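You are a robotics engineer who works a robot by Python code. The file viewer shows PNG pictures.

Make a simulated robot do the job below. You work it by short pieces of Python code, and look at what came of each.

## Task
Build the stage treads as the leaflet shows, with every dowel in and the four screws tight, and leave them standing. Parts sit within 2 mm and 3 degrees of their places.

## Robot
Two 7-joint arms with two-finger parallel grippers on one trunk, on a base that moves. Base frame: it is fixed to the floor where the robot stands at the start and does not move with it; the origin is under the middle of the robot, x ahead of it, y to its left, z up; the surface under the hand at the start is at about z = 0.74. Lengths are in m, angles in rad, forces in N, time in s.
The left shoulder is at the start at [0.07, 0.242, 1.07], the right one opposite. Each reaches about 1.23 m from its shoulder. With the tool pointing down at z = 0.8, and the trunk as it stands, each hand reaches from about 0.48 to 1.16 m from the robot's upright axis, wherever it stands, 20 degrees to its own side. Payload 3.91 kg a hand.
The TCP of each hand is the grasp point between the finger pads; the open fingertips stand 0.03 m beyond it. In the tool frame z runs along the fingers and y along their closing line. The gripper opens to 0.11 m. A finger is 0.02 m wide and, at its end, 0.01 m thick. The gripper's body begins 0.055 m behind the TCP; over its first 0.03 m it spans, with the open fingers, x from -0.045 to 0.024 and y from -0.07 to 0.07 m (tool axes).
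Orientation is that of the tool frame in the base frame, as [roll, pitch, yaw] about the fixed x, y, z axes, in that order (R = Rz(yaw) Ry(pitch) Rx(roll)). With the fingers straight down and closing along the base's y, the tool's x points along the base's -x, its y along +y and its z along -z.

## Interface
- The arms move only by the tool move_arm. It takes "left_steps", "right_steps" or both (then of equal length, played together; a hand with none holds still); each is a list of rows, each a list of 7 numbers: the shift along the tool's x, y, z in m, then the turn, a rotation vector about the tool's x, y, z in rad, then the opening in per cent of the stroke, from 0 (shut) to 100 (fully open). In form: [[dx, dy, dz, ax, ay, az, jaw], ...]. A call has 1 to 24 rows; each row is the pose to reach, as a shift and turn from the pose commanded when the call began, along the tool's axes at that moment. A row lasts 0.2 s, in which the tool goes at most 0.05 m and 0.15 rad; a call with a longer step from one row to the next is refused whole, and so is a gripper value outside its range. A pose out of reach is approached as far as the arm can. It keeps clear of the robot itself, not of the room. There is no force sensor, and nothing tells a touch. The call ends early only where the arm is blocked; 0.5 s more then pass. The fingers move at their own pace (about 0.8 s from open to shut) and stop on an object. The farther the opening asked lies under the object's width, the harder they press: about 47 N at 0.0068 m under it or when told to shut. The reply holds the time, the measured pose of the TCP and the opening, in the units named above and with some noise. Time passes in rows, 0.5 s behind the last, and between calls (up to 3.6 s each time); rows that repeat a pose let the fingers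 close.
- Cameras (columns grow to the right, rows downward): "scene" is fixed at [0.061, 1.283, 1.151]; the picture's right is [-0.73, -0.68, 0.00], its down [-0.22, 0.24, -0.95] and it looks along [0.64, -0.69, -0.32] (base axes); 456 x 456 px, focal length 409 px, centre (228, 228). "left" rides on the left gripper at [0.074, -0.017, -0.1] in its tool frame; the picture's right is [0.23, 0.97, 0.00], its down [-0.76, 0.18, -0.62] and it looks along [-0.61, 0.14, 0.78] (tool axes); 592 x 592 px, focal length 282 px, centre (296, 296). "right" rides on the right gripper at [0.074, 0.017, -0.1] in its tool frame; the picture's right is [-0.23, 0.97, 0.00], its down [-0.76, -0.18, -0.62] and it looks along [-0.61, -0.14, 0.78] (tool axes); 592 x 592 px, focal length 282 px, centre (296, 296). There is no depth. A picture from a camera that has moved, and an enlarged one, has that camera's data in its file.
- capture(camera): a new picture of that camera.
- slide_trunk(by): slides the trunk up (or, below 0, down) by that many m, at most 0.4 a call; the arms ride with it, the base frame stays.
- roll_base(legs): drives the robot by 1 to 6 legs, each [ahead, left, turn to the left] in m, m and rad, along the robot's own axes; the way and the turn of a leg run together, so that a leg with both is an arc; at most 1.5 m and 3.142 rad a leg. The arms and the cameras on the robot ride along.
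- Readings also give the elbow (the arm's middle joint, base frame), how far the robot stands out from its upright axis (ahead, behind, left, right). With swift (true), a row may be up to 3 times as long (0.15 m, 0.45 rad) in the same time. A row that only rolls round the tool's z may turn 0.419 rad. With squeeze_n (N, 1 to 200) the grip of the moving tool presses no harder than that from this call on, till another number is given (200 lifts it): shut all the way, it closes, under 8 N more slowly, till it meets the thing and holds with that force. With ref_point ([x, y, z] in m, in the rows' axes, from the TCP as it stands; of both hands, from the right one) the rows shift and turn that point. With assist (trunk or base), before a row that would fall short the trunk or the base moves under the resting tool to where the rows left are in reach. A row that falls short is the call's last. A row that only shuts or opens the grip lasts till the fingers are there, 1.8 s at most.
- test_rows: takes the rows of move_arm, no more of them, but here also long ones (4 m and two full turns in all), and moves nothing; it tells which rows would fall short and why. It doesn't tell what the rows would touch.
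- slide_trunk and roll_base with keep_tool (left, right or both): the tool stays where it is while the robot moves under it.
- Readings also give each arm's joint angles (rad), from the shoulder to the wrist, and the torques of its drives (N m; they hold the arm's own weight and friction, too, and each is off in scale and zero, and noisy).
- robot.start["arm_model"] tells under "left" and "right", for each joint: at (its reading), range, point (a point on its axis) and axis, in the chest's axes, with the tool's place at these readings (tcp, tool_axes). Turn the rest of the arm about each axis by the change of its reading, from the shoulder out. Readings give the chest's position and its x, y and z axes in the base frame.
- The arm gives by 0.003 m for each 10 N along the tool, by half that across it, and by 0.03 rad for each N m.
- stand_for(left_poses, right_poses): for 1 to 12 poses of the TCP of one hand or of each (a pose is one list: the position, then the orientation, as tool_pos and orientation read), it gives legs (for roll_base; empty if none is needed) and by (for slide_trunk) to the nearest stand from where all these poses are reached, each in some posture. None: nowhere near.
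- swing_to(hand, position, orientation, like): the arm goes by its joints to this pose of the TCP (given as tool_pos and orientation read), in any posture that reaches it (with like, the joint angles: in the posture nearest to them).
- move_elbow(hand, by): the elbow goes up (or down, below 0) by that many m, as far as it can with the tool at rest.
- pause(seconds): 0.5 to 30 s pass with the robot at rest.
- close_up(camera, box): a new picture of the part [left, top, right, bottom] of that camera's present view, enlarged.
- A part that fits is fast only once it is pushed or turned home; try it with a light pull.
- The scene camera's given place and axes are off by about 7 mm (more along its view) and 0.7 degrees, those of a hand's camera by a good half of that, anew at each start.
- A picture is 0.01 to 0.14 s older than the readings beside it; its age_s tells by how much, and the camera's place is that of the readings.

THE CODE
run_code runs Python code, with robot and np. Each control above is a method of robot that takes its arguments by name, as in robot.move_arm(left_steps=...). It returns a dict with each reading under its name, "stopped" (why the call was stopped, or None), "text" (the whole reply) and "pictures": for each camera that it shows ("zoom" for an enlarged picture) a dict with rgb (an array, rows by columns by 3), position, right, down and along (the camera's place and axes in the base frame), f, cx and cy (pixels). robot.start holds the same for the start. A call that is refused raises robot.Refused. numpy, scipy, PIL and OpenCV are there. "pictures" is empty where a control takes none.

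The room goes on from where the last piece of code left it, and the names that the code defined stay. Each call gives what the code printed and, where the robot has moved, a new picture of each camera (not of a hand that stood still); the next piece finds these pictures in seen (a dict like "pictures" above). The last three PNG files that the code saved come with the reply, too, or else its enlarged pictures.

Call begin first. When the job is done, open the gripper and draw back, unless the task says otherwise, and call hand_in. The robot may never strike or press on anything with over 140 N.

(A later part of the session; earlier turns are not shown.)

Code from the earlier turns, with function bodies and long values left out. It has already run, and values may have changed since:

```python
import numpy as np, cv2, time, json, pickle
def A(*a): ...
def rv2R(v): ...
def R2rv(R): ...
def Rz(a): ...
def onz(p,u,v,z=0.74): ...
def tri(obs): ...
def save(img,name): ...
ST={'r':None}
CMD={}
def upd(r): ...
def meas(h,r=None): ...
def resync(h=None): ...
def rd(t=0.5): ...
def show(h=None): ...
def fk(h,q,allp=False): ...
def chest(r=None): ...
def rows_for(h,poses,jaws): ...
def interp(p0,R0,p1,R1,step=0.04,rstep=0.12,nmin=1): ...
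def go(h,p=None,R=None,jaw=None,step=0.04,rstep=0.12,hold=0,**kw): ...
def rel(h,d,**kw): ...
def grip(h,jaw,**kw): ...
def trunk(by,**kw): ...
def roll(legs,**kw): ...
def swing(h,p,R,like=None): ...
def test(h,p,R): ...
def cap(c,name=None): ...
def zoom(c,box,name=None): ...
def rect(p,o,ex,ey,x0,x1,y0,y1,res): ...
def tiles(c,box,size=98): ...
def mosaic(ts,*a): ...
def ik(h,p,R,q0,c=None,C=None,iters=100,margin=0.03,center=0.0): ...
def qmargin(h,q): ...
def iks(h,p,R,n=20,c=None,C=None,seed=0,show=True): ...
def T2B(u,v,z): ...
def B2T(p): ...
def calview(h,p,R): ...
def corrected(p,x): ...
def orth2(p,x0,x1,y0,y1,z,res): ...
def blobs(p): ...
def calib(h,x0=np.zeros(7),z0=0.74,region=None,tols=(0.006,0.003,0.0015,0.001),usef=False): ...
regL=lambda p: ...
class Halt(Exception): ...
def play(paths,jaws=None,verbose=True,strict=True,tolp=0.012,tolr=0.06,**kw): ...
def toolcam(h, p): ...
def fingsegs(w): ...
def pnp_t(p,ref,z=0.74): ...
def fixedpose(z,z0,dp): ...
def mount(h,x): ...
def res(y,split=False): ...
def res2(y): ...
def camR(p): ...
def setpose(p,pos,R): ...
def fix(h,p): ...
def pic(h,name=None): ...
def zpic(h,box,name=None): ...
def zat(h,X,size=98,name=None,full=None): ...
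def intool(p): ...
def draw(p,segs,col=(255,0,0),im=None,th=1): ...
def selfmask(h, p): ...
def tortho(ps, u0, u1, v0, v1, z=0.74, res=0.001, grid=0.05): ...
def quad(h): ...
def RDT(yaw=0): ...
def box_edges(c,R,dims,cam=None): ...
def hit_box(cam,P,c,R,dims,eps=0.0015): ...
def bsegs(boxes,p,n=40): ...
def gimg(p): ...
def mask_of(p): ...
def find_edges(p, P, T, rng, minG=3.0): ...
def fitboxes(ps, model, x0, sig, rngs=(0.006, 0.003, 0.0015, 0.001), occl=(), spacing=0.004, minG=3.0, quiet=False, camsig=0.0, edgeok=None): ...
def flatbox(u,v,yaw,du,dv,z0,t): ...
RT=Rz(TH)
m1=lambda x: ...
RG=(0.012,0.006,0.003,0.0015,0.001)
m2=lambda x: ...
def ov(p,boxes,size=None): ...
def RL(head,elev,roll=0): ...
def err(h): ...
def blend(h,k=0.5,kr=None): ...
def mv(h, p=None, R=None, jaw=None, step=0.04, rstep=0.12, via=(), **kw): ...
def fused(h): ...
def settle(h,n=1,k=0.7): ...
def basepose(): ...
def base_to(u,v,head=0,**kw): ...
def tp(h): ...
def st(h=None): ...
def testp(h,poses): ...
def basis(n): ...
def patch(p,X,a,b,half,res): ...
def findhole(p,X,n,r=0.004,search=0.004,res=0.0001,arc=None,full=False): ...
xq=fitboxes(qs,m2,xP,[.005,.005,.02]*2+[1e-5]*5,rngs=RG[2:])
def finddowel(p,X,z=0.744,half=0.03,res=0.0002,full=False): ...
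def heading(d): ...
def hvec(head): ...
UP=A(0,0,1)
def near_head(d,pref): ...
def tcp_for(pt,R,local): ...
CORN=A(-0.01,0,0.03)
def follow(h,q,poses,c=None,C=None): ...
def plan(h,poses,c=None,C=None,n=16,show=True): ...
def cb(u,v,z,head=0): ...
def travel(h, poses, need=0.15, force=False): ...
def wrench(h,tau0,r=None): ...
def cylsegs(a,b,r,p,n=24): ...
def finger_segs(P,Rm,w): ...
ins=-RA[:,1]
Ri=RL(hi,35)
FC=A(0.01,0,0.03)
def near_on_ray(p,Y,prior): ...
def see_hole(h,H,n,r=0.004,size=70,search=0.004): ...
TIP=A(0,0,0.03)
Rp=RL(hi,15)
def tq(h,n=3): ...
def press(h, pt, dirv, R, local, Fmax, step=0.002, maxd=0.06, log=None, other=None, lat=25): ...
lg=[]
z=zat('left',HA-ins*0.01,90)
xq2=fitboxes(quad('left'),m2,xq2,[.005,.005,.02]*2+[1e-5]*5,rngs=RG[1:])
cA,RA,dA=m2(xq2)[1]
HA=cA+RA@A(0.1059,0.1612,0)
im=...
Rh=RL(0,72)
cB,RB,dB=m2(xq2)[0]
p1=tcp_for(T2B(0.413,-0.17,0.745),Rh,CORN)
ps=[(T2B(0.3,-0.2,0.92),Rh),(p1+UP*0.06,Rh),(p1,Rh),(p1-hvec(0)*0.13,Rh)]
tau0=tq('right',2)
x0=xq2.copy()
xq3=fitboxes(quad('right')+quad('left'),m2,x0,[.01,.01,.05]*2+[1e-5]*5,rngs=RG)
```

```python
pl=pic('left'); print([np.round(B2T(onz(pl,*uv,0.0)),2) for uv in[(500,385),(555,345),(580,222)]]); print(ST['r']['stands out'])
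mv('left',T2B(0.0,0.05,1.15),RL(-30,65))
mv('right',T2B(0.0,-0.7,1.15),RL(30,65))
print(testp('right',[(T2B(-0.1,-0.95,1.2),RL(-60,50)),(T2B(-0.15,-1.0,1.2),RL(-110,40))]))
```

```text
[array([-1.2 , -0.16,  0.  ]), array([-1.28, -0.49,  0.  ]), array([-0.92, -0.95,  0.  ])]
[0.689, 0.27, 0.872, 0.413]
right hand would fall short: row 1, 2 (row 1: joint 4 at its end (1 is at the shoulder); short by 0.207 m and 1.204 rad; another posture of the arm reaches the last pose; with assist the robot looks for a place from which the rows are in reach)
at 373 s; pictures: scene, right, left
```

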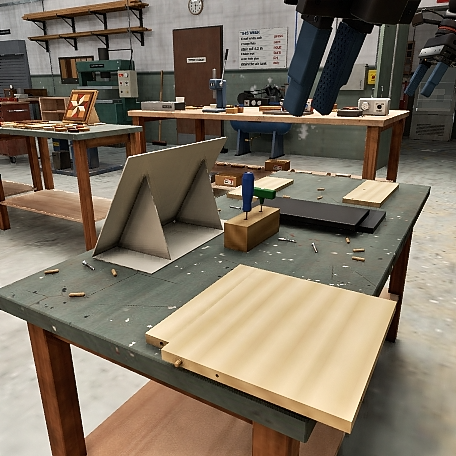

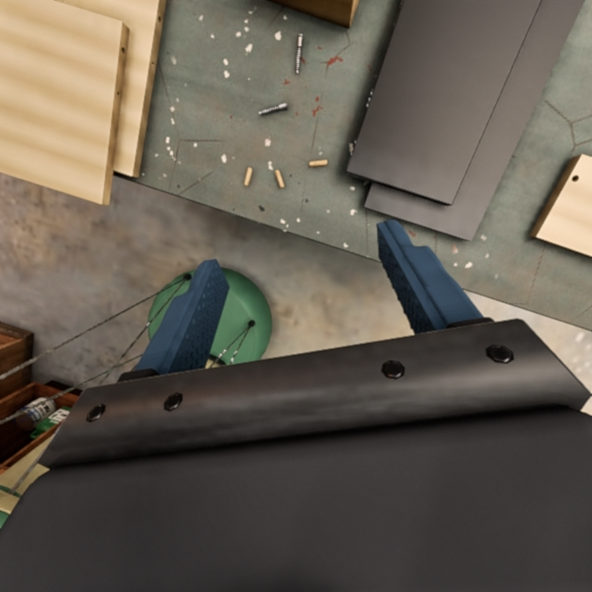

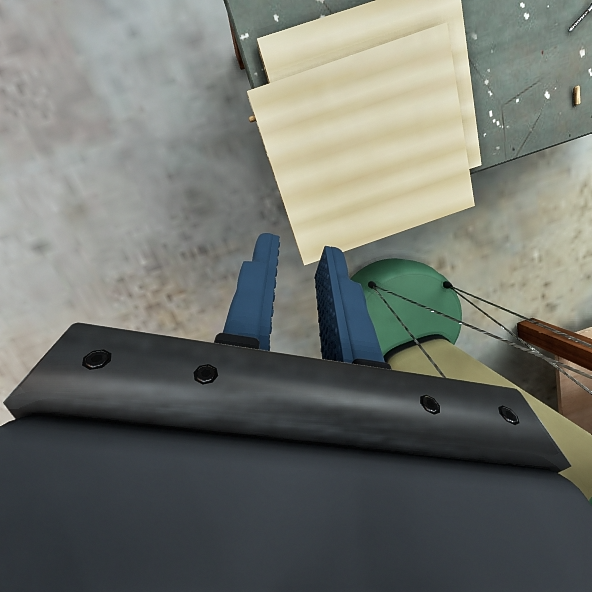

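```python
pl=pic('left'); print(np.round(B2T(onz(pl,520,330,0.0)),2))
mv('right',T2B(0.2,-0.7,1.35),RL(30,40))
ps=[(T2B(0.15,-0.2,1.1),RL(-100,25))]; print(testp('left',ps)); travel('left',ps)
pl=pic('left','room1'); save(tortho([pl],-1.8,0.3,-2.8,0.2,z=0.0,res=0.004,grid=0.2),'a')
```

```text
[-0.89 -1.01  0.  ]
every row is in reach
at 380 s; pictures: scene, right, left, a.png
```

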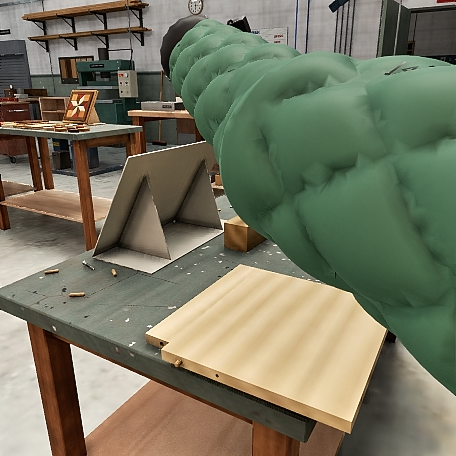

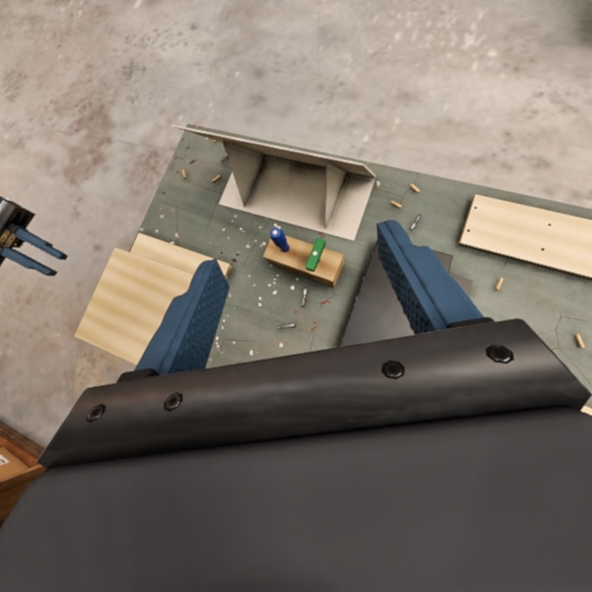

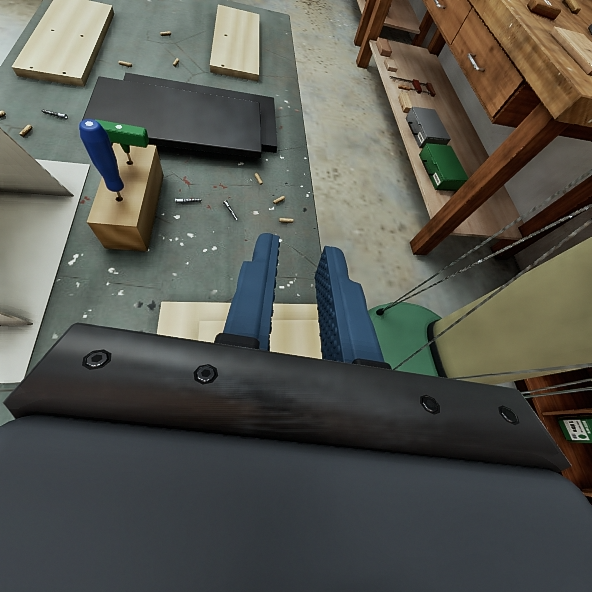

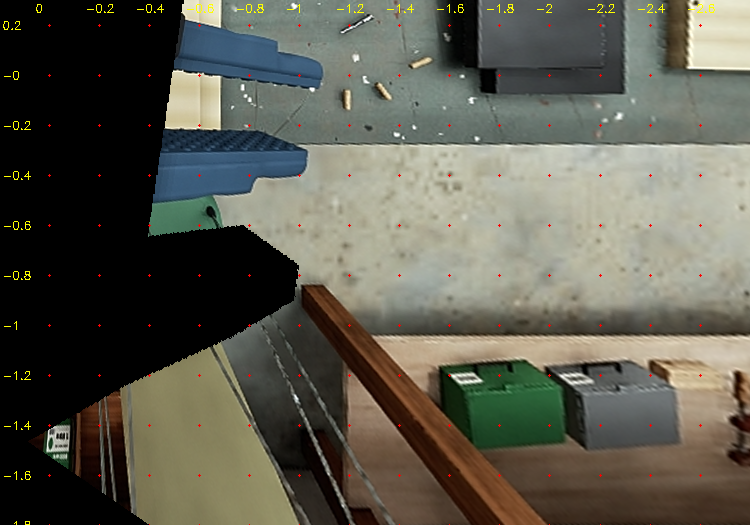

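```python
mv('left',T2B(-0.02,-0.1,1.1),RL(-115,15)); p2=pic('left','room2')
for z in(0.8,0.85,0.9): print(z,np.round(B2T(onz(pl,556,105,z)),2),np.round(B2T(onz(pl,480,0,z)),2))
```

```text
0.8 [-0.93 -1.12  0.8 ] [-0.95 -1.94  0.8 ]
0.85 [-0.8  -1.    0.85] [-0.81 -1.72  0.85]
0.9 [-0.66 -0.88  0.9 ] [-0.68 -1.5   0.9 ]
at 383 s; pictures: scene, left
```

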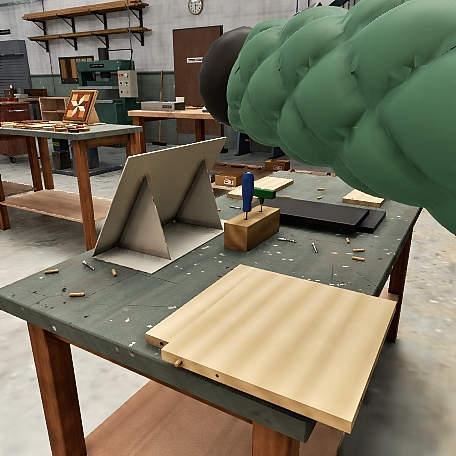

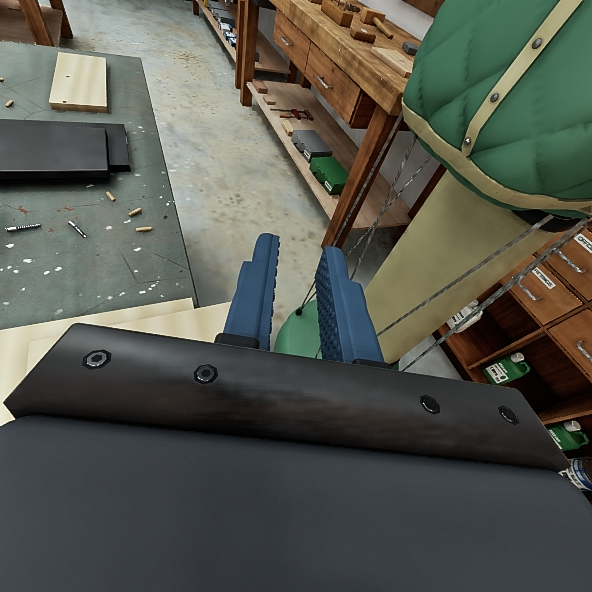

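```python
for z in(0.8,0.85,0.9): print(z,np.round(B2T(onz(p2,398,90,z)),2),np.round(B2T(onz(p2,300,3,z)),2))
print(np.round(B2T(onz(p2,325,245,0)),2), np.round(B2T(onz(p2,242,103,0)),2),np.round(B2T(onz(p2,440,340,0)),2))
print(B2T(tri([(pl,473,63),(p2,323,82)])[0]))
def tops(bu,bv,cz):
    print('base',bu,bv,cz); k=cb(bu,bv,cz)
    for nm,h,ps in [('drive','right',[(T2B(0.25,-1.58,0.838),RL(90,0)),(T2B(0.25,-1.52,0.838),RL(90,0)),(T2B(0.09,-1.52,0.838),RL(90,0))]),('hold','left',[(T2B(0.25,-1.08,0.83),RL(-90,20)),(T2B(0.09,-1.08,0.83),RL(-90,20))]),('st5','left',[(T2B(0.09,-1.35,0.8),RL(-90,35))]),('R1','right',[(T2B(0.18,-1.55,0.749),RL(90,0,90)),(T2B(0.18,-1.5,0.81),RL(90,0,0))])]:
        print(' ',nm); plan(h,ps,n=8,**k)
tops(-0.48,-1.3,1.2)
```

```text
0.8 [-1.09 -1.29  0.8 ] [-1.14 -2.67  0.8 ]
0.85 [-0.95 -1.13  0.85] [-0.99 -2.34  0.85]
0.9 [-0.81 -0.97  0.9 ] [-0.84 -2.01  0.9 ]
[-0.87 -1.09  0.  ] [-0.85 -3.    0.  ] [-1.23 -0.31  0.  ]
[-0.8037 -1.4995  0.7254]
base -0.48 -1.3 1.2
  drive
  m 0.54 [ 0.27  0.51 -0.12  1.58  2.08 -1.46  1.8 ] -> [-0.04  0.53 -0.07  1.97  2.05 -1.32  1.86] low 9.00
  m 0.54 [ 0.38  0.79 -0.49  1.59 -0.73  1.22 -1.54] -> [ 0.1   0.92 -0.46  1.97 -0.71  0.98 -1.58] low 9.00
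  hold
  m 0.47 [ 0.5   0.83 -0.65  1.7  -1.06  1.11 -1.31] -> [ 0.23  1.05 -0.6   2.04 -1.02  0.91 -1.32] low 9.00
  m 0.47 [ 0.37  0.67 -0.39  1.7   1.9  -1.28  1.92] -> [ 0.05  0.82 -0.28  2.05  1.91 -1.15  1.96] low 9.00
  m 0.03 [ 1.78 -0.27  2.54  1.7  -1.42 -1.85  0.21] -> [ 1.79 -0.32  2.54  2.05 -1.48 -1.9  -0.11] low 1.29
  st5
  m 0.44 [ 0.56  0.64 -1.    2.08 -1.85  0.92 -0.56] ->  low 9.00
  m 0.44 [ 0.37  0.51 -0.76  2.08  1.22 -1.13  2.5 ] ->  low 9.00
  m 0.30 [ 1.61  0.58 -2.27  2.08  0.26 -0.01 -2.15] ->  low 9.00
  R1
  m 0.75 [ 0.22  0.77 -0.49  1.64 -0.76  1.17 -0.09] -> [ 0.19  0.65 -0.36  1.76 -0.94  1.17 -1.44] low 9.00
  m 0.75 [ 0.6   1.   -1.14  1.64 -0.28  0.99 -0.44] -> [ 0.41  0.9  -0.78  1.76 -0.58  0.96 -1.7 ] low 9.00
  m 0.03 [ 0.29  0.85 -0.64  1.64  2.5  -1.11  2.97] -> [ 0.13  0.47 -0.16  1.76  2.01 -1.35  1.81] low 9.00
at 383 s; pictures: none, as the robot has not moved
```

```python
mv('left',T2B(0.08,-0.15,1.12),RL(-60,60)); mv('right',T2B(0.08,-0.65,1.12),RL(45,60))
base_to(-0.45,-0.45); base_to(-0.45,-1.28); trunk(-0.08); st(); print(ST['r']['stands out'])
xR1n=fitboxes(quad('left')+quad('right'),m1,xR1,[.01,.01,.05,1e-5,1e-5,1e-5],rngs=RG[1:],camsig=0.0007); print(xR1n)
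```

```text
base [-0.452 -0.453 -0.415]
base [-0.44  -1.3   -0.128]
left T [ 0.1856 -1.09    1.0414] z [ 0.25 -0.43 -0.87] x [ 0.43 -0.75  0.5 ] w 0.0221 q [ 1.02  1.09 -0.98  2.28 -1.73  1.28  0.05] elb [-0.12 -0.59  1.1 ]
right T [ 0.18   -1.59    1.0391] z [ 0.36  0.35 -0.87] x [0.62 0.61 0.5 ] w 0.0827 q [ 1.25  1.31 -1.27  2.31 -1.76  1.1   0.24] elb [-0.2  -2.05  1.19]
t 398.1 base [-0.44  -1.299 -0.014] chest z 1.2283
[0.674, 0.27, 0.797, 0.843]
fit n 478 med mm 0.039 sd [0.5  0.5  0.34 0.01 0.01 0.01]
[ 0.1799 -1.2209 -0.0219  0.1322  0.3499  0.0177]
at 398 s; pictures: scene, right, left, 773_zoom.png, 774_zoom.png, 775_zoom.png
```

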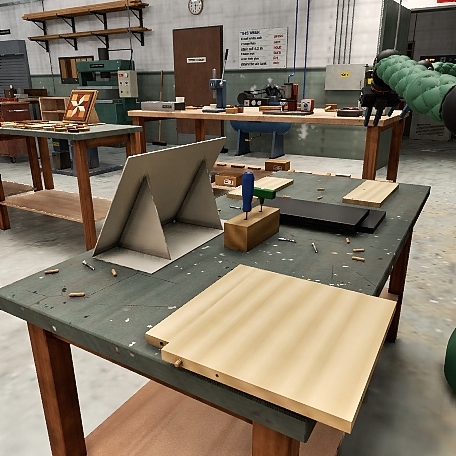

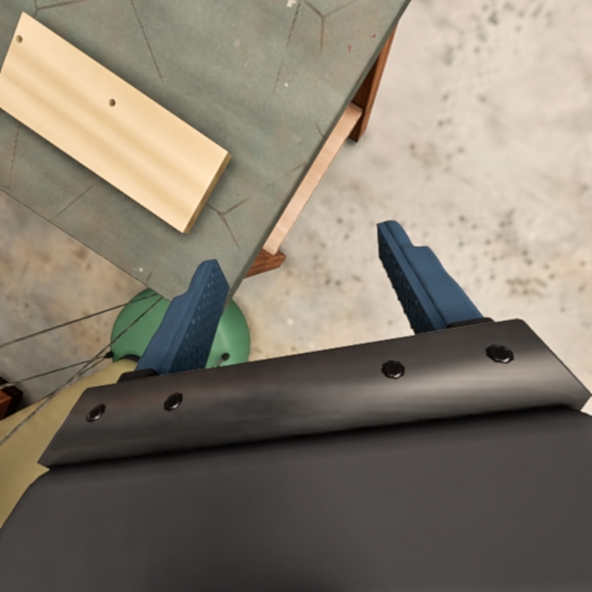

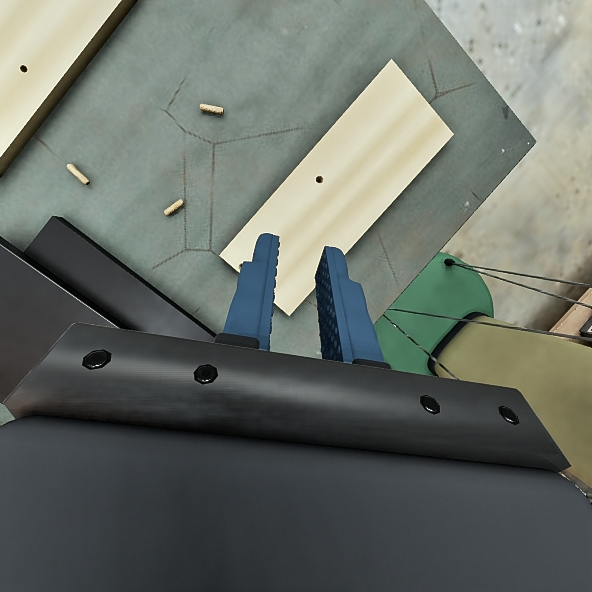

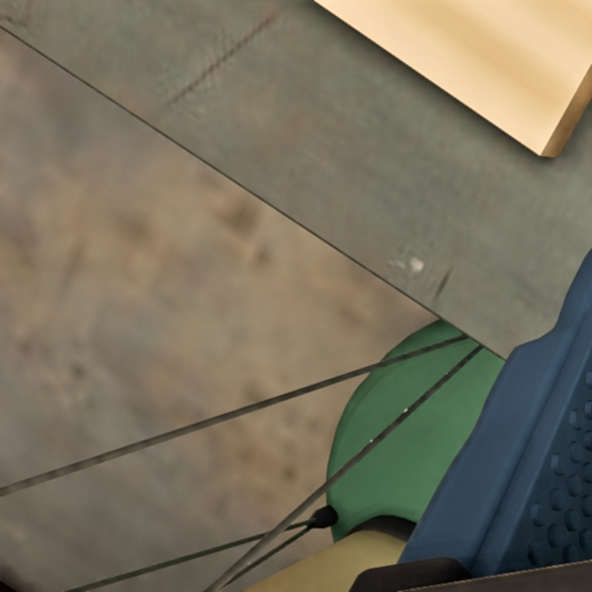

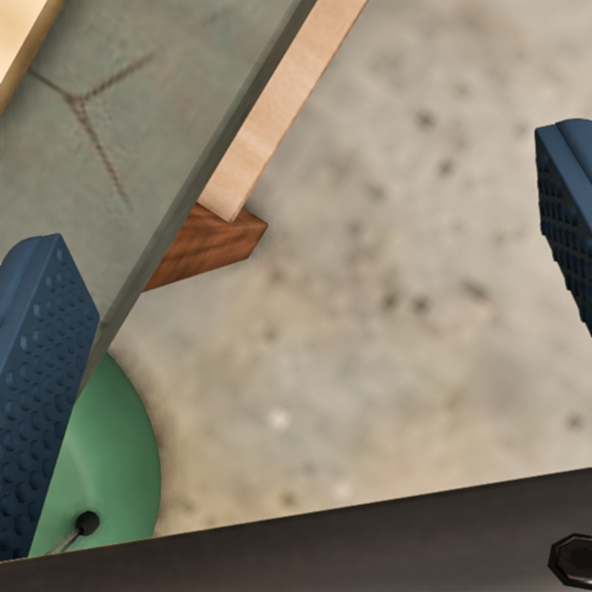

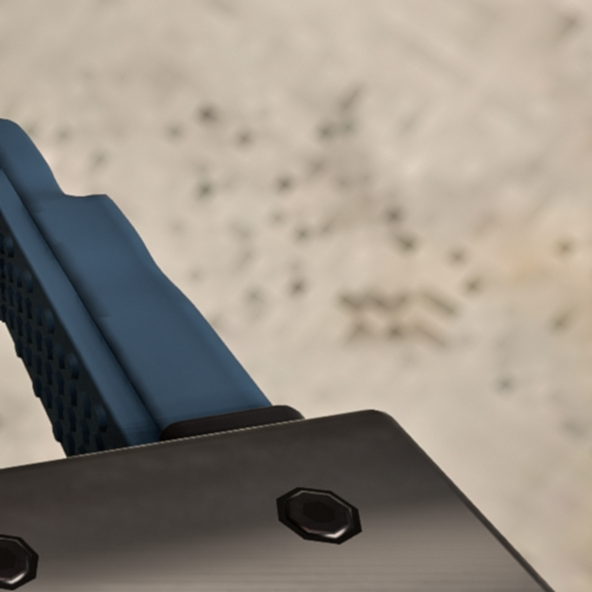

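```python
def blank(): save(np.zeros((4,4,3)),'blank')
print(B2T(onz(pic('left'),536,142)))
Rh=RL(-90,72); p1=tcp_for(T2B(0.183,-1.033,0.751),Rh,FC)
mv('right',T2B(0.18,-1.7,1.0),RL(80,40))
print(testp('left',[(p1+UP*0.08,Rh),(p1,Rh),(p1+hvec(-90)*0.195,Rh)]))
mv('left',p1+UP*0.08,Rh,jaw=70); mv('left',p1,Rh,step=0.015); rel('left',hvec(-90)*0.195,step=0.01)
rel('left',hvec(90)*0.015); mv('left',CMD['left'][0]+UP*0.1); mv('left',T2B(0.18,-1.2,1.0),RL(-90,55))
x0=xR1n.copy(); x0[1]-=0.182; x0[2]=0
xR1n=fitboxes(quad('left')+quad('right'),m1,x0,[.01,.01,.05,1e-5,1e-5,1e-5],rngs=RG,camsig=0.0007); print(xR1n); save(ov(pic('left'),m1(xR1n)),'a')
```

```text
[ 0.0009 -1.4917  0.74  ]
every row is in reach
fit n 477 med mm 0.056 sd [0.5  0.51 0.36 0.01 0.01 0.01]
[ 0.1808 -1.4027  0.0021  0.1322  0.3499  0.0177]
at 413 s; pictures: scene, right, left, a.png
```

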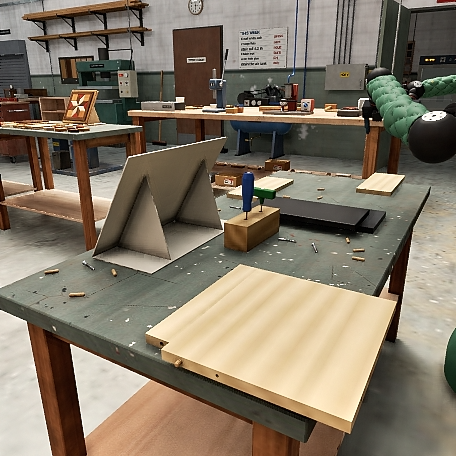

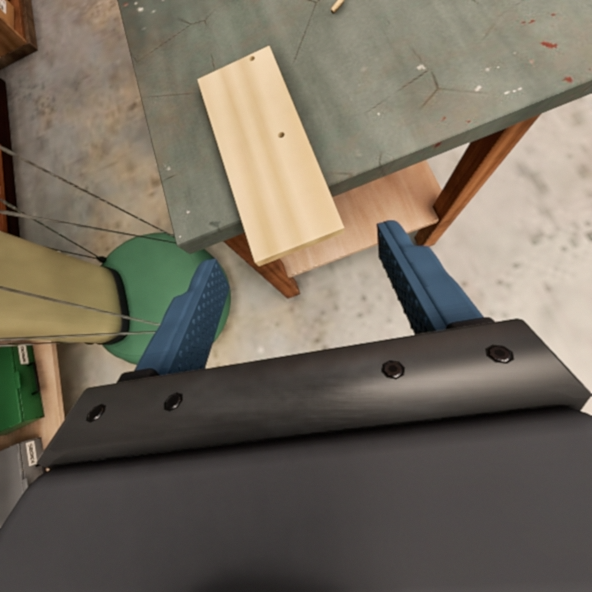

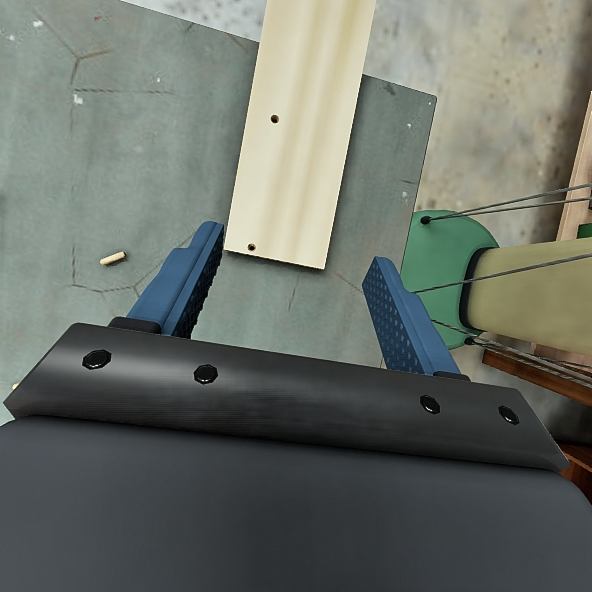

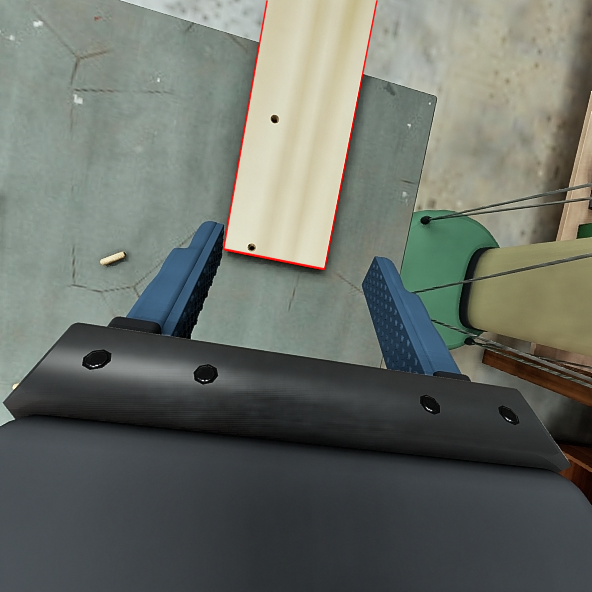

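```python
cR,RR_,dR=m1(xR1n)[0]; dR=A(0.132,0.35,0.018); hr=heading(RR_[:,1]); Rg=RL(hr,0,90)
Pg=cR+RR_@A(0.012,-0.175+0.044,0); Pg[2]=0.749
ps=[(Pg-hvec(hr)*0.12+UP*0.15,Rg),(Pg-hvec(hr)*0.1,Rg),(Pg,Rg),(Pg+UP*0.12,Rg),(Pg+UP*0.12,RL(hr,0,0)),(Pg+UP*0.075+hvec(hr)*0.1,RL(hr,0,0))]
mv('left',T2B(0.18,-1.05,1.05),RL(-90,50))
print(travel('right',ps)); mv('right',*ps[1],jaw=50); settle('right'); st('right')
z=pic('right'); save(ov(z,[(cR,RR_,dR)]),'a')
```

```text
line
right T [ 0.1937 -1.6325  0.7487] z [-0.  1.  0.] x [ 1.  0. -0.] w 0.0549 q [ 0.76  1.12 -1.43  1.58 -0.06  1.11 -0.66] elb [-0.18 -2.01  1.04]
t 422.7 base [-0.44  -1.299 -0.014] chest z 1.2271
at 423 s; pictures: scene, right, left, a.png
```

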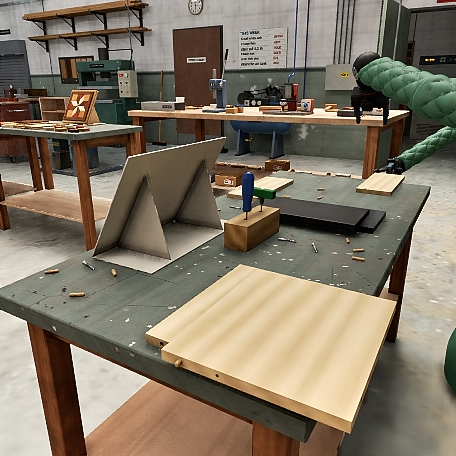

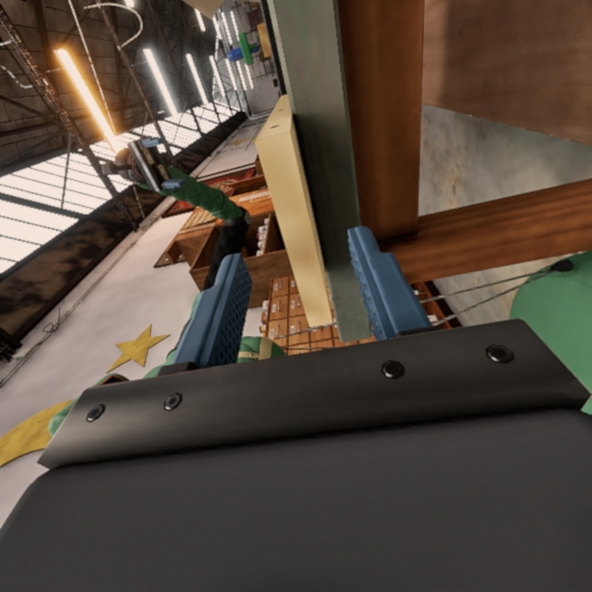

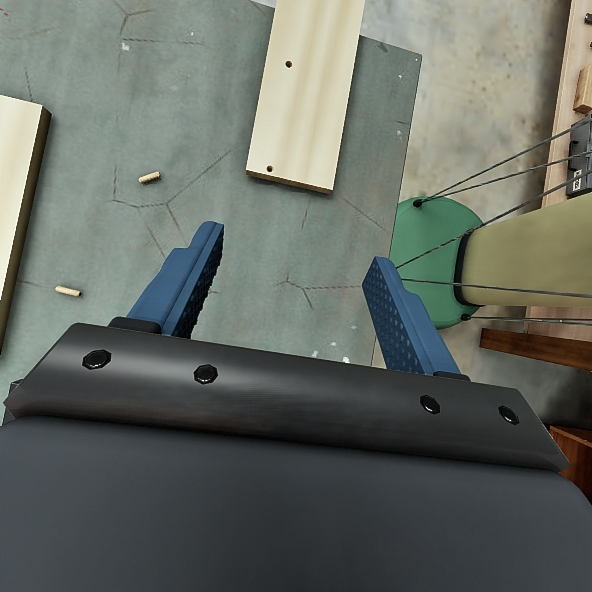

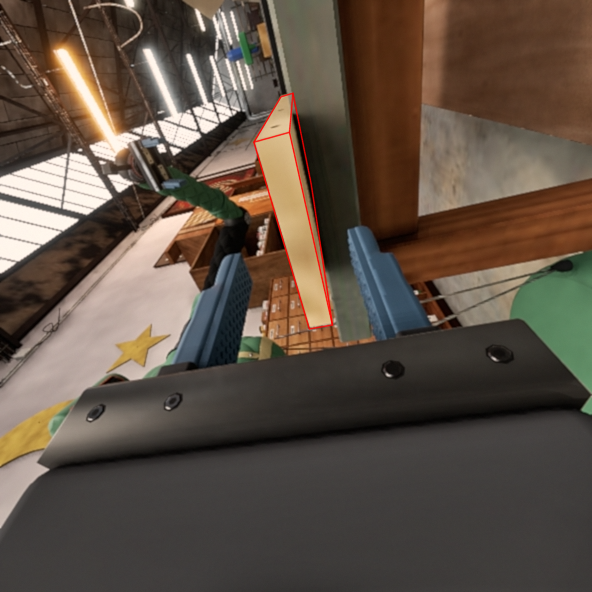

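```python
mv('right',Pg,Rg,step=0.02); print(grip('right',0,squeeze_n=15,hold=3),grip('right',0,squeeze_n=200,hold=2))
P,Rm=fused('right'); inH=(Rm.T@(cR-P),Rm.T@RR_); tau0=tq('right')
def held(h,inH,dims): P,Rm=meas(h); return (P+Rm@inH[0],Rm@inH[1],dims)
def m6(c,R,d): return lambda x:[(c+x[:3],rv2R(x[3:6])@R,d)]
def refit(ps,box,sp=0.005,sr=0.03,rngs=RG[1:],**kw):
    m=m6(*box); x=fitboxes(ps,m,np.zeros(6),[sp]*3+[sr]*3,rngs=rngs,**kw); print('  refit',np.round(RT.T@x[:3]*1000,1),np.round(np.rad2deg(RT.T@x[3:]),2)); return m(x)[0]
go('right',Pg+UP*0.11,Rg,step=0.012); print(wrench('right',tau0),ST['r']['right_gripper_width'])
b=refit(quad('left')+quad('right'),held('right',inH,dR),camsig=0.0007); save(ov(pic('left'),[b]),'a')
```

```text
0.018 0.0177
[ 0.0401 -3.8398 10.5412] 0.0177
fit n 401 med mm 0.041 sd [0.51 0.56 0.52 0.71 1.07 0.76]
  refit [-0.9  0.5 -1.5] [-0.19 -0.1  -0.03]
at 432 s; pictures: scene, right, a.png
```

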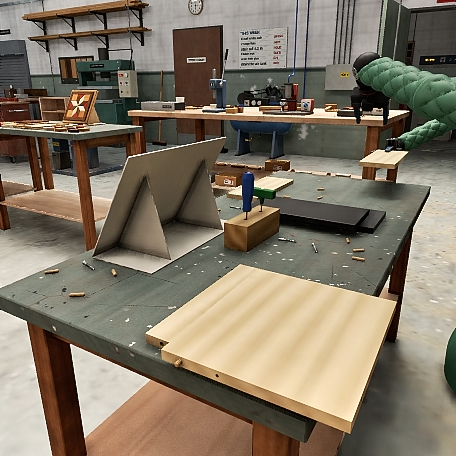

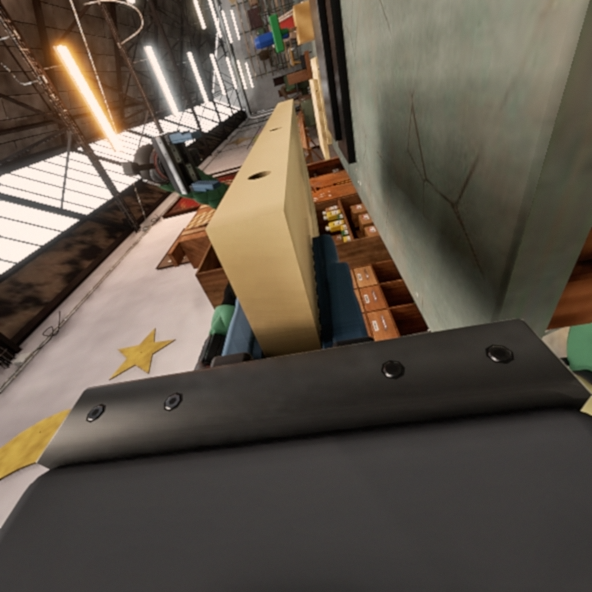

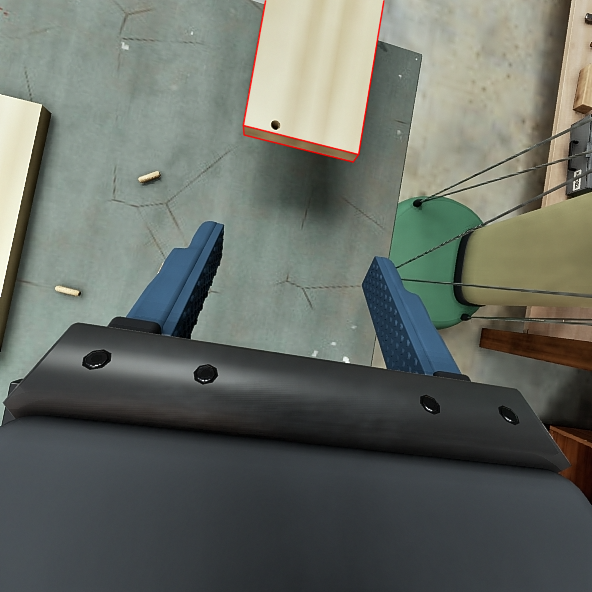

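```python
go('right',Pg+UP*0.105+hvec(hr)*0.11,Rg,step=0.02); go('right',None,RL(hr,0,0),rstep=0.08); rd(1)
b=refit(quad('left')+quad('right'),held('right',inH,dR),camsig=0.0007,rngs=RG,sr=0.06); save(ov(pic('left'),[b]),'a'); st('right'); print(err('right'))
```

```text
fit n 425 med mm 0.066 sd [0.51 0.58 0.65 0.76 1.03 0.53]
  refit [-0.  -0.7 -0.8] [ 0.03 -0.15  0.03]
right T [ 0.1944 -1.4233  0.8522] z [-0.  1.  0.] x [ 0. -0.  1.] w 0.0177 q [ 0.6   0.95 -1.07  1.88 -0.42  0.74 -1.81] elb [-0.16 -1.96  0.96]
t 439.8 base [-0.44  -1.299 -0.014] chest z 1.2281
(array([ 0.0014,  0.0007, -0.0018]), array([-0.0002,  0.0028, -0.0005]))
at 440 s; pictures: scene, right, a.png
```

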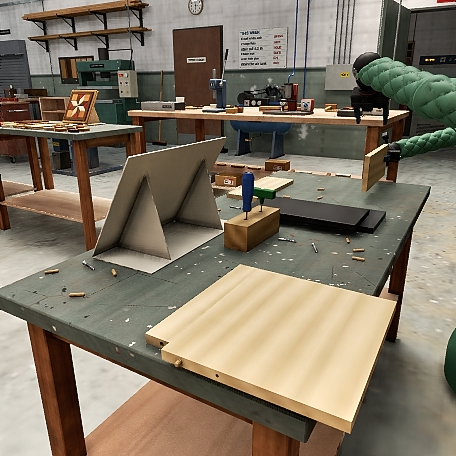

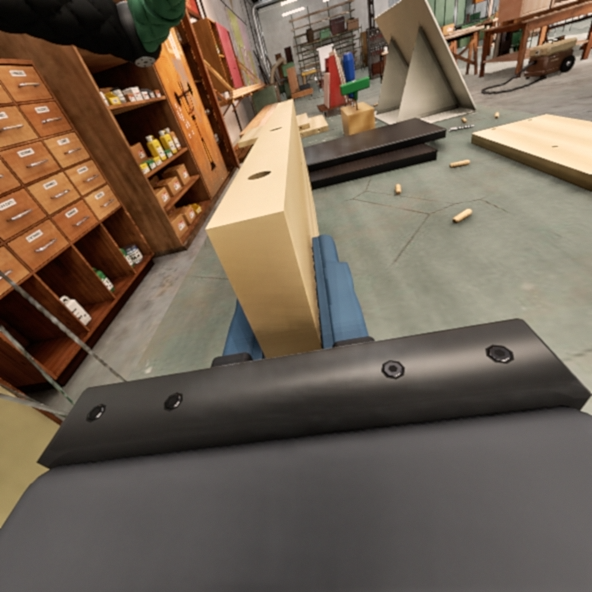

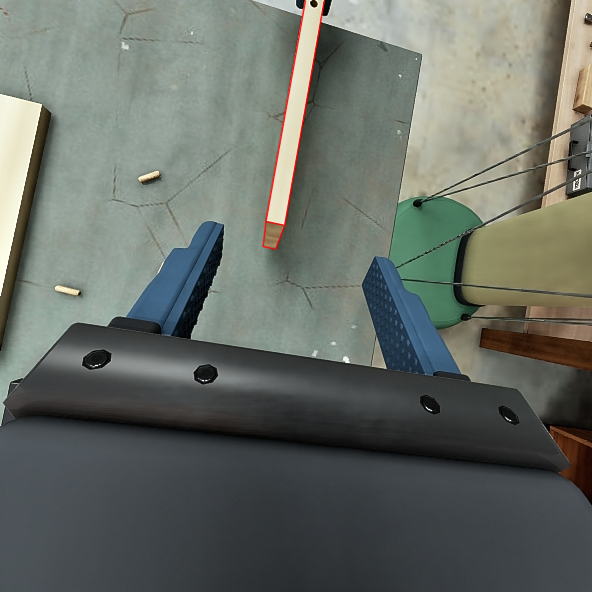

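```python
def lower(h,dz_expect,Fstop=4.0,step=0.001,pre=0.004,maxextra=0.008):
    # go down by about dz_expect, the last bit in small steps till the load changes
    if dz_expect>pre: rel(h,-UP*(dz_expect-pre),step=0.01,verbose=False)
    rel(h,-UP*0.0005,verbose=False); t0=tq(h,2); out=[]
    for i in range(int((pre+maxextra)/step)):
        rel(h,-UP*step,verbose=False); f=wrench(h,t0)[2]; out.append(round(float(f),1))
        if f<-Fstop: break
    print('  lower',out); return t0
def lowest(box):
    c,R,d=box; return c[2]-np.abs(R[2])@np.array(d)/2
lower('right',lowest(b)-0.74,Fstop=5)
b=refit(quad('left'),(b[0]-UP*(lowest(b)-0.74),b[1],dR))
hl=near_head(b[1][:,1],-90); Rl=RL(hl,90); Pl=b[0].copy(); Pl[2]=0.872-0.055+0.03
ps=[(Pl+UP*0.1,Rl),(Pl,Rl),(T2B(0.245,-1.408,0.87),RL(0,90))]; print(travel('left',ps)); mv('left',jaw=45); settle('left'); mv('left',Pl,Rl,step=0.02); st()
save(ov(pic('left'),[b]),'a')
```

```text
lower [-2.0, -0.6, -1.9, -0.7, -2.4, -5.7]
fit n 206 med mm 0.019 sd [0.12 0.34 1.52 3.1  1.51 0.63]
  refit [0.5 0.7 0.5] [ 0.22 -0.16 -0.04]
line
left T [ 0.1948 -1.2916  0.8464] z [-0.  0. -1.] x [-0. -1. -0.] w 0.0499 q [ 1.1   0.54 -1.4   1.98 -1.98  1.66 -0.19] elb [ 0.06 -0.81  1.01]
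right T [ 0.1959 -1.4252  0.8188] z [-0.    1.    0.01] x [-0.   -0.01  1.  ] w 0.0179 q [ 0.56  0.92 -1.06  1.83 -0.43  0.77 -1.86] elb [-0.16 -1.95  0.94]
t 452.3 base [-0.44  -1.299 -0.014] chest z 1.2271
at 452 s; pictures: scene, right, left, a.png
```

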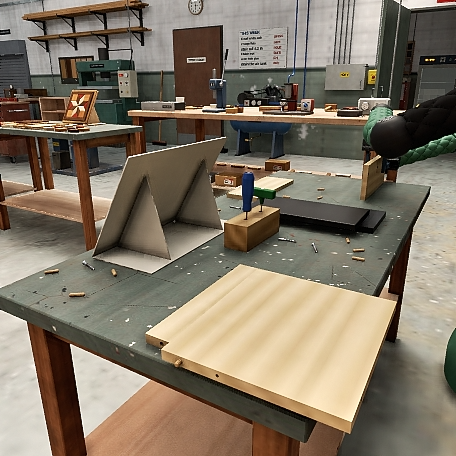

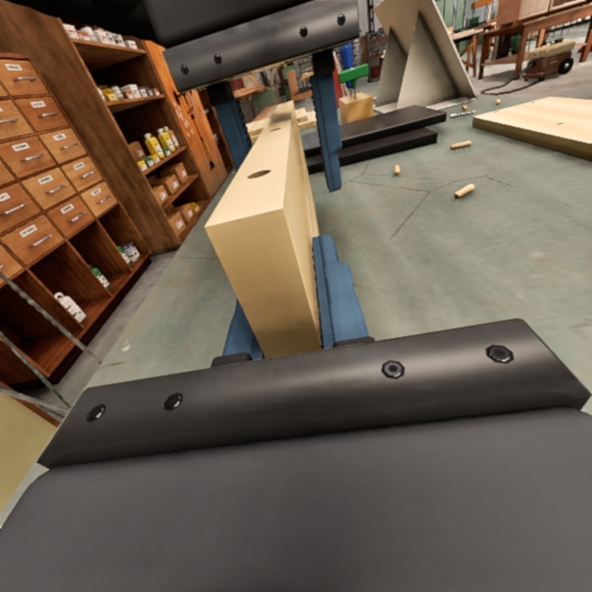

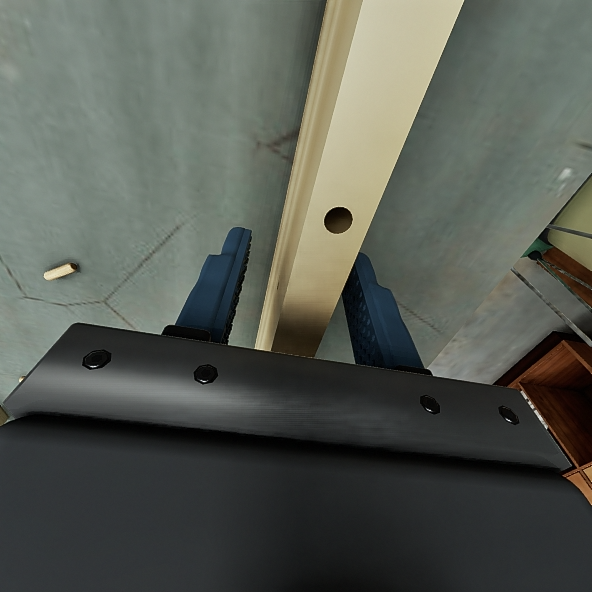

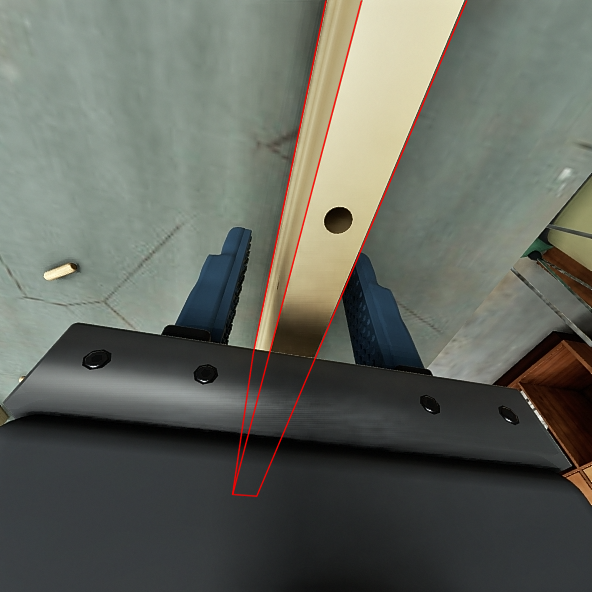

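```python
print(grip('left',0,squeeze_n=12,hold=3)); grip('right',60,hold=2); print(grip('left',0,squeeze_n=200,hold=2))
rel('right',-hvec(hr)*0.13,step=0.025); mv('right',T2B(0.2,-1.7,1.0),RL(90,30))
b=refit(quad('right')+quad('left'),b,camsig=0.0007); P,Rm=fused('left'); inH=(Rm.T@(b[0]-P),Rm.T@b[1]); print(inH)
rel('left',UP*0.025,step=0.01)
# rail frame wanted: x up, y (rear) = -u, z (outer face) = -v
RLw=np.array([UP,-hvec(0),hvec(-90)]).T; cLw=T2B(0.245,-1.408,0.806)
def tool_for(c,R,inH): Rt=R@inH[1].T; return c-Rt@inH[0],Rt
Pt,Rt=tool_for(cLw+UP*0.02,RLw,inH); mv('left',Pt,Rt,step=0.02,rstep=0.08); settle('left')
b=refit(quad('right'),held('left',inH,dR)); print(B2T(b[0]),np.rad2deg(R2rv(b[1]@RLw.T)))
save(ov(pic('right'),[b]),'a')
```

```text
0.018
0.0178
fit n 267 med mm 0.135 sd [0.67 2.11 1.02 8.77 2.23 1.24]
  refit [-0.6 -5.4 -3.5] [-1.24  0.11  0.48]
(array([ 0.0046, -0.0002,  0.0424]), array([[-0.0263, -0.9996,  0.006 ],
       [ 0.0027,  0.0059,  1.    ],
       [-0.9996,  0.0264,  0.0026]]))
fit n 321 med mm 0.053 sd [0.19 0.16 0.15 1.13 1.6  1.92]
  refit [-3.9 -0.1  1.7] [-0.33  1.38 -0.17]
[ 0.2423 -1.4075  0.8274] [-0.5663  1.4475 -0.0784]
at 468 s; pictures: scene, right, left, a.png
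```

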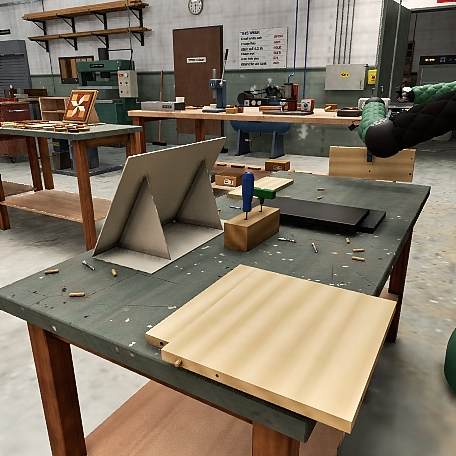

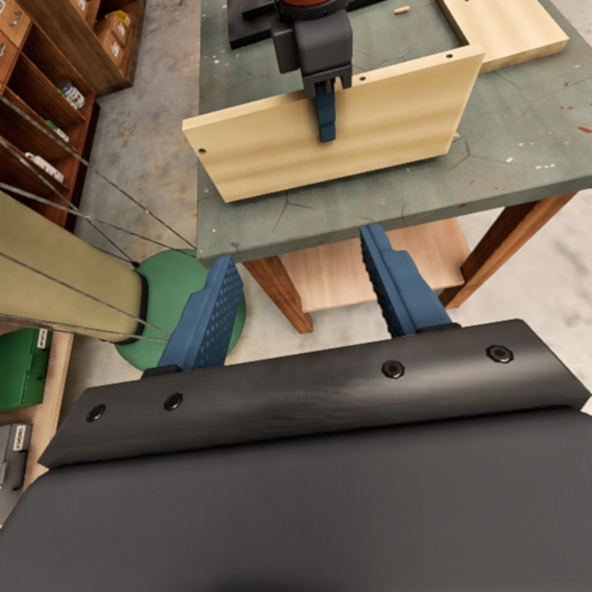

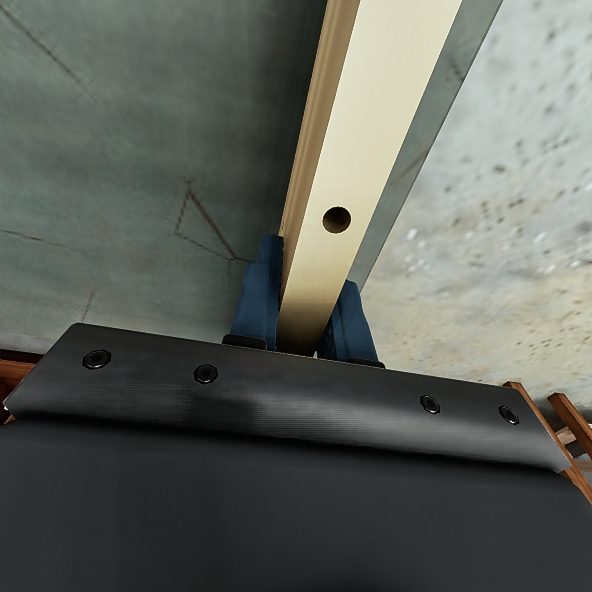

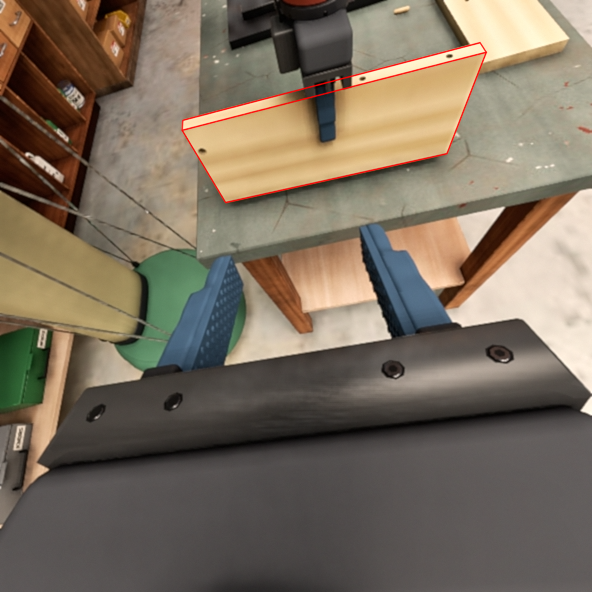

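```python
mv('left',T2B(0.245,-1.408,0.86),RL(0,90)); settle('left',2)
inH=(A(0,0,0.0405),np.array([[0,-1.,0],[0,0,1],[-1,0,0]]))
b=refit(quad('right'),held('left',inH,dR)); print(B2T(b[0]),np.rad2deg(R2rv(b[1]@RLw.T)),lowest(b))
lower('left',b[0][2]-0.806,Fstop=5)
grip('left',22,hold=2); grip('left',45,hold=1); rel('left',UP*0.1,step=0.02)
def stand_model(c,R,d): return lambda x:[(c+A(x[0],x[1],0),Rz(x[2])@R,d)]
def refit3(ps,box,sp=0.005,sr=0.03,rngs=RG[1:],**kw):
    m=stand_model(*box); x=fitboxes(ps,m,np.zeros(3),[sp,sp,sr],rngs=rngs,**kw); print('  refit3',np.round((RT.T@A(x[0],x[1],0))[:2]*1000,1),np.round(np.rad2deg(x[2]),2)); return m(x)[0]
BL_=refit3(quad('right')+quad('left'),(cLw,RLw,dR),camsig=0.0007); save(ov(pic('right'),[BL_]),'a')
```

```text
fit n 317 med mm 0.058 sd [0.18 0.15 0.15 1.11 1.66 1.96]
  refit [0.3 1.8 0.3] [-0.34 -0.21  0.39]
[ 0.2462 -1.4063  0.8188] [ 0.1704 -0.3591  0.0302] 0.7516012972131715
  lower [-1.1, -0.7, -1.4, -0.6, -3.8, -3.3, -8.2]
fit n 549 med mm 0.043 sd [0.68 0.51 0.41]
  refit3 [1.  2.1] 0.12
at 478 s; pictures: scene, left, a.png
```

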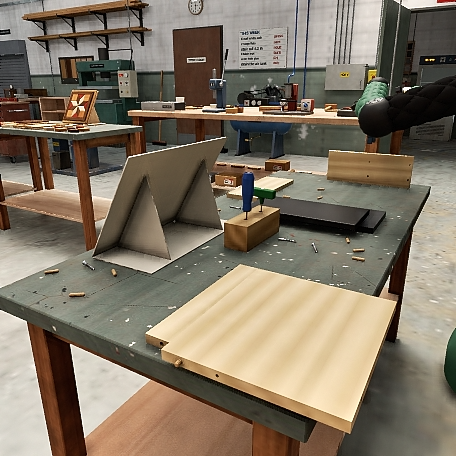

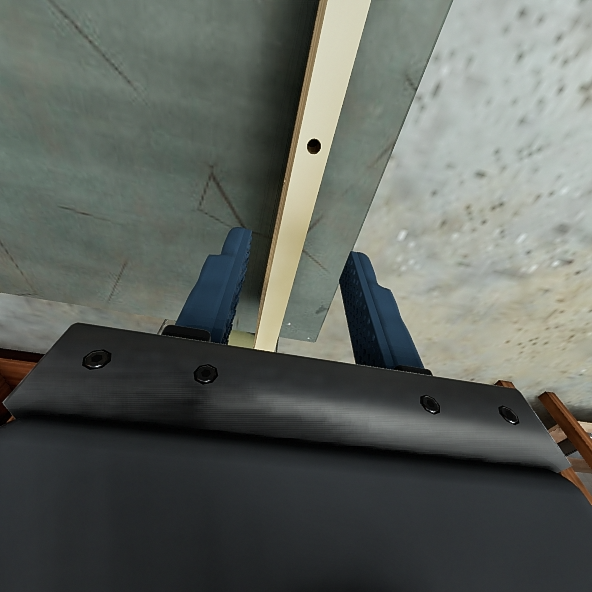

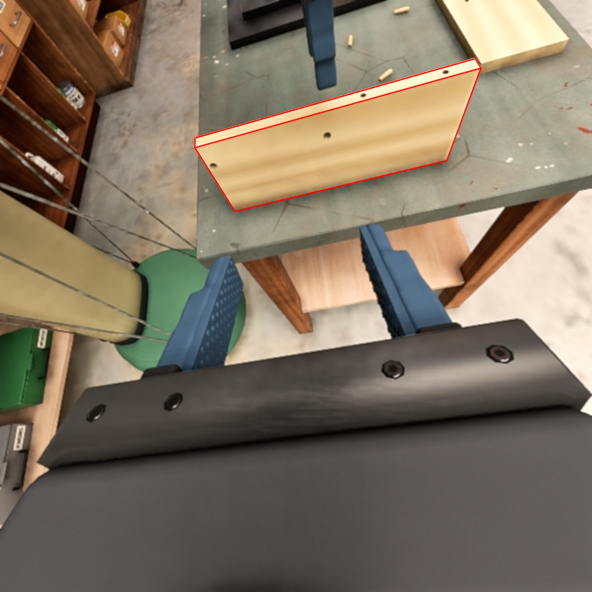

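```python
mv('left',CMD['left'][0]+UP*0.03); mv('left',T2B(0.245,-1.24,0.93),RL(-90,35))
qs=quad('left'); BL_=refit3(qs+quad('right'),BL_,camsig=0.0007); c,R,d=BL_; bl=refit3(qs,BL_,rngs=RG[3:])
f=pic('left'); ims=[]
for loc,n,r in[((-0.031,0.0045,-0.009),-R[:,2],0.004),((-0.031,0.166,-0.009),-R[:,2],0.004),((0.032,0.0045,-0.009),-R[:,2],0.0035),((0.066,-0.047,0),UP,0.004),((0.066,-0.145,0),UP,0.004)]:
    X=bl[0]+bl[1]@A(*loc); z=zat('left',X,80,full=f); Y,sc,rr,im=findhole(z,X,n,r,0.008,full=True); print(np.round(bl[1].T@(Y-bl[0])*1000,1),sc.round(2),rr); ims.append(cv2.resize(im,(200,200)))
save(np.hstack(ims),'a')
```

```text
fit n 698 med mm 0.051 sd [0.5  0.5  0.36]
  refit3 [-0.3 -0.7] 0.04
fit n 332 med mm 0.142 sd [0.16 0.08 0.6 ]
  refit3 [ 0.2 -0.4] -0.01
[-30.7   4.4  -9. ] 1.0 0.004
[-30.7 166.   -9. ] 1.0 0.004
[32.   4.3 -9. ] 1.0 0.0037
[ 66.  -44.6  -0.2] 1.0 0.004
[  66.  -139.2   -0.2] 1.0 0.004
at 483 s; pictures: scene, left, a.png
```

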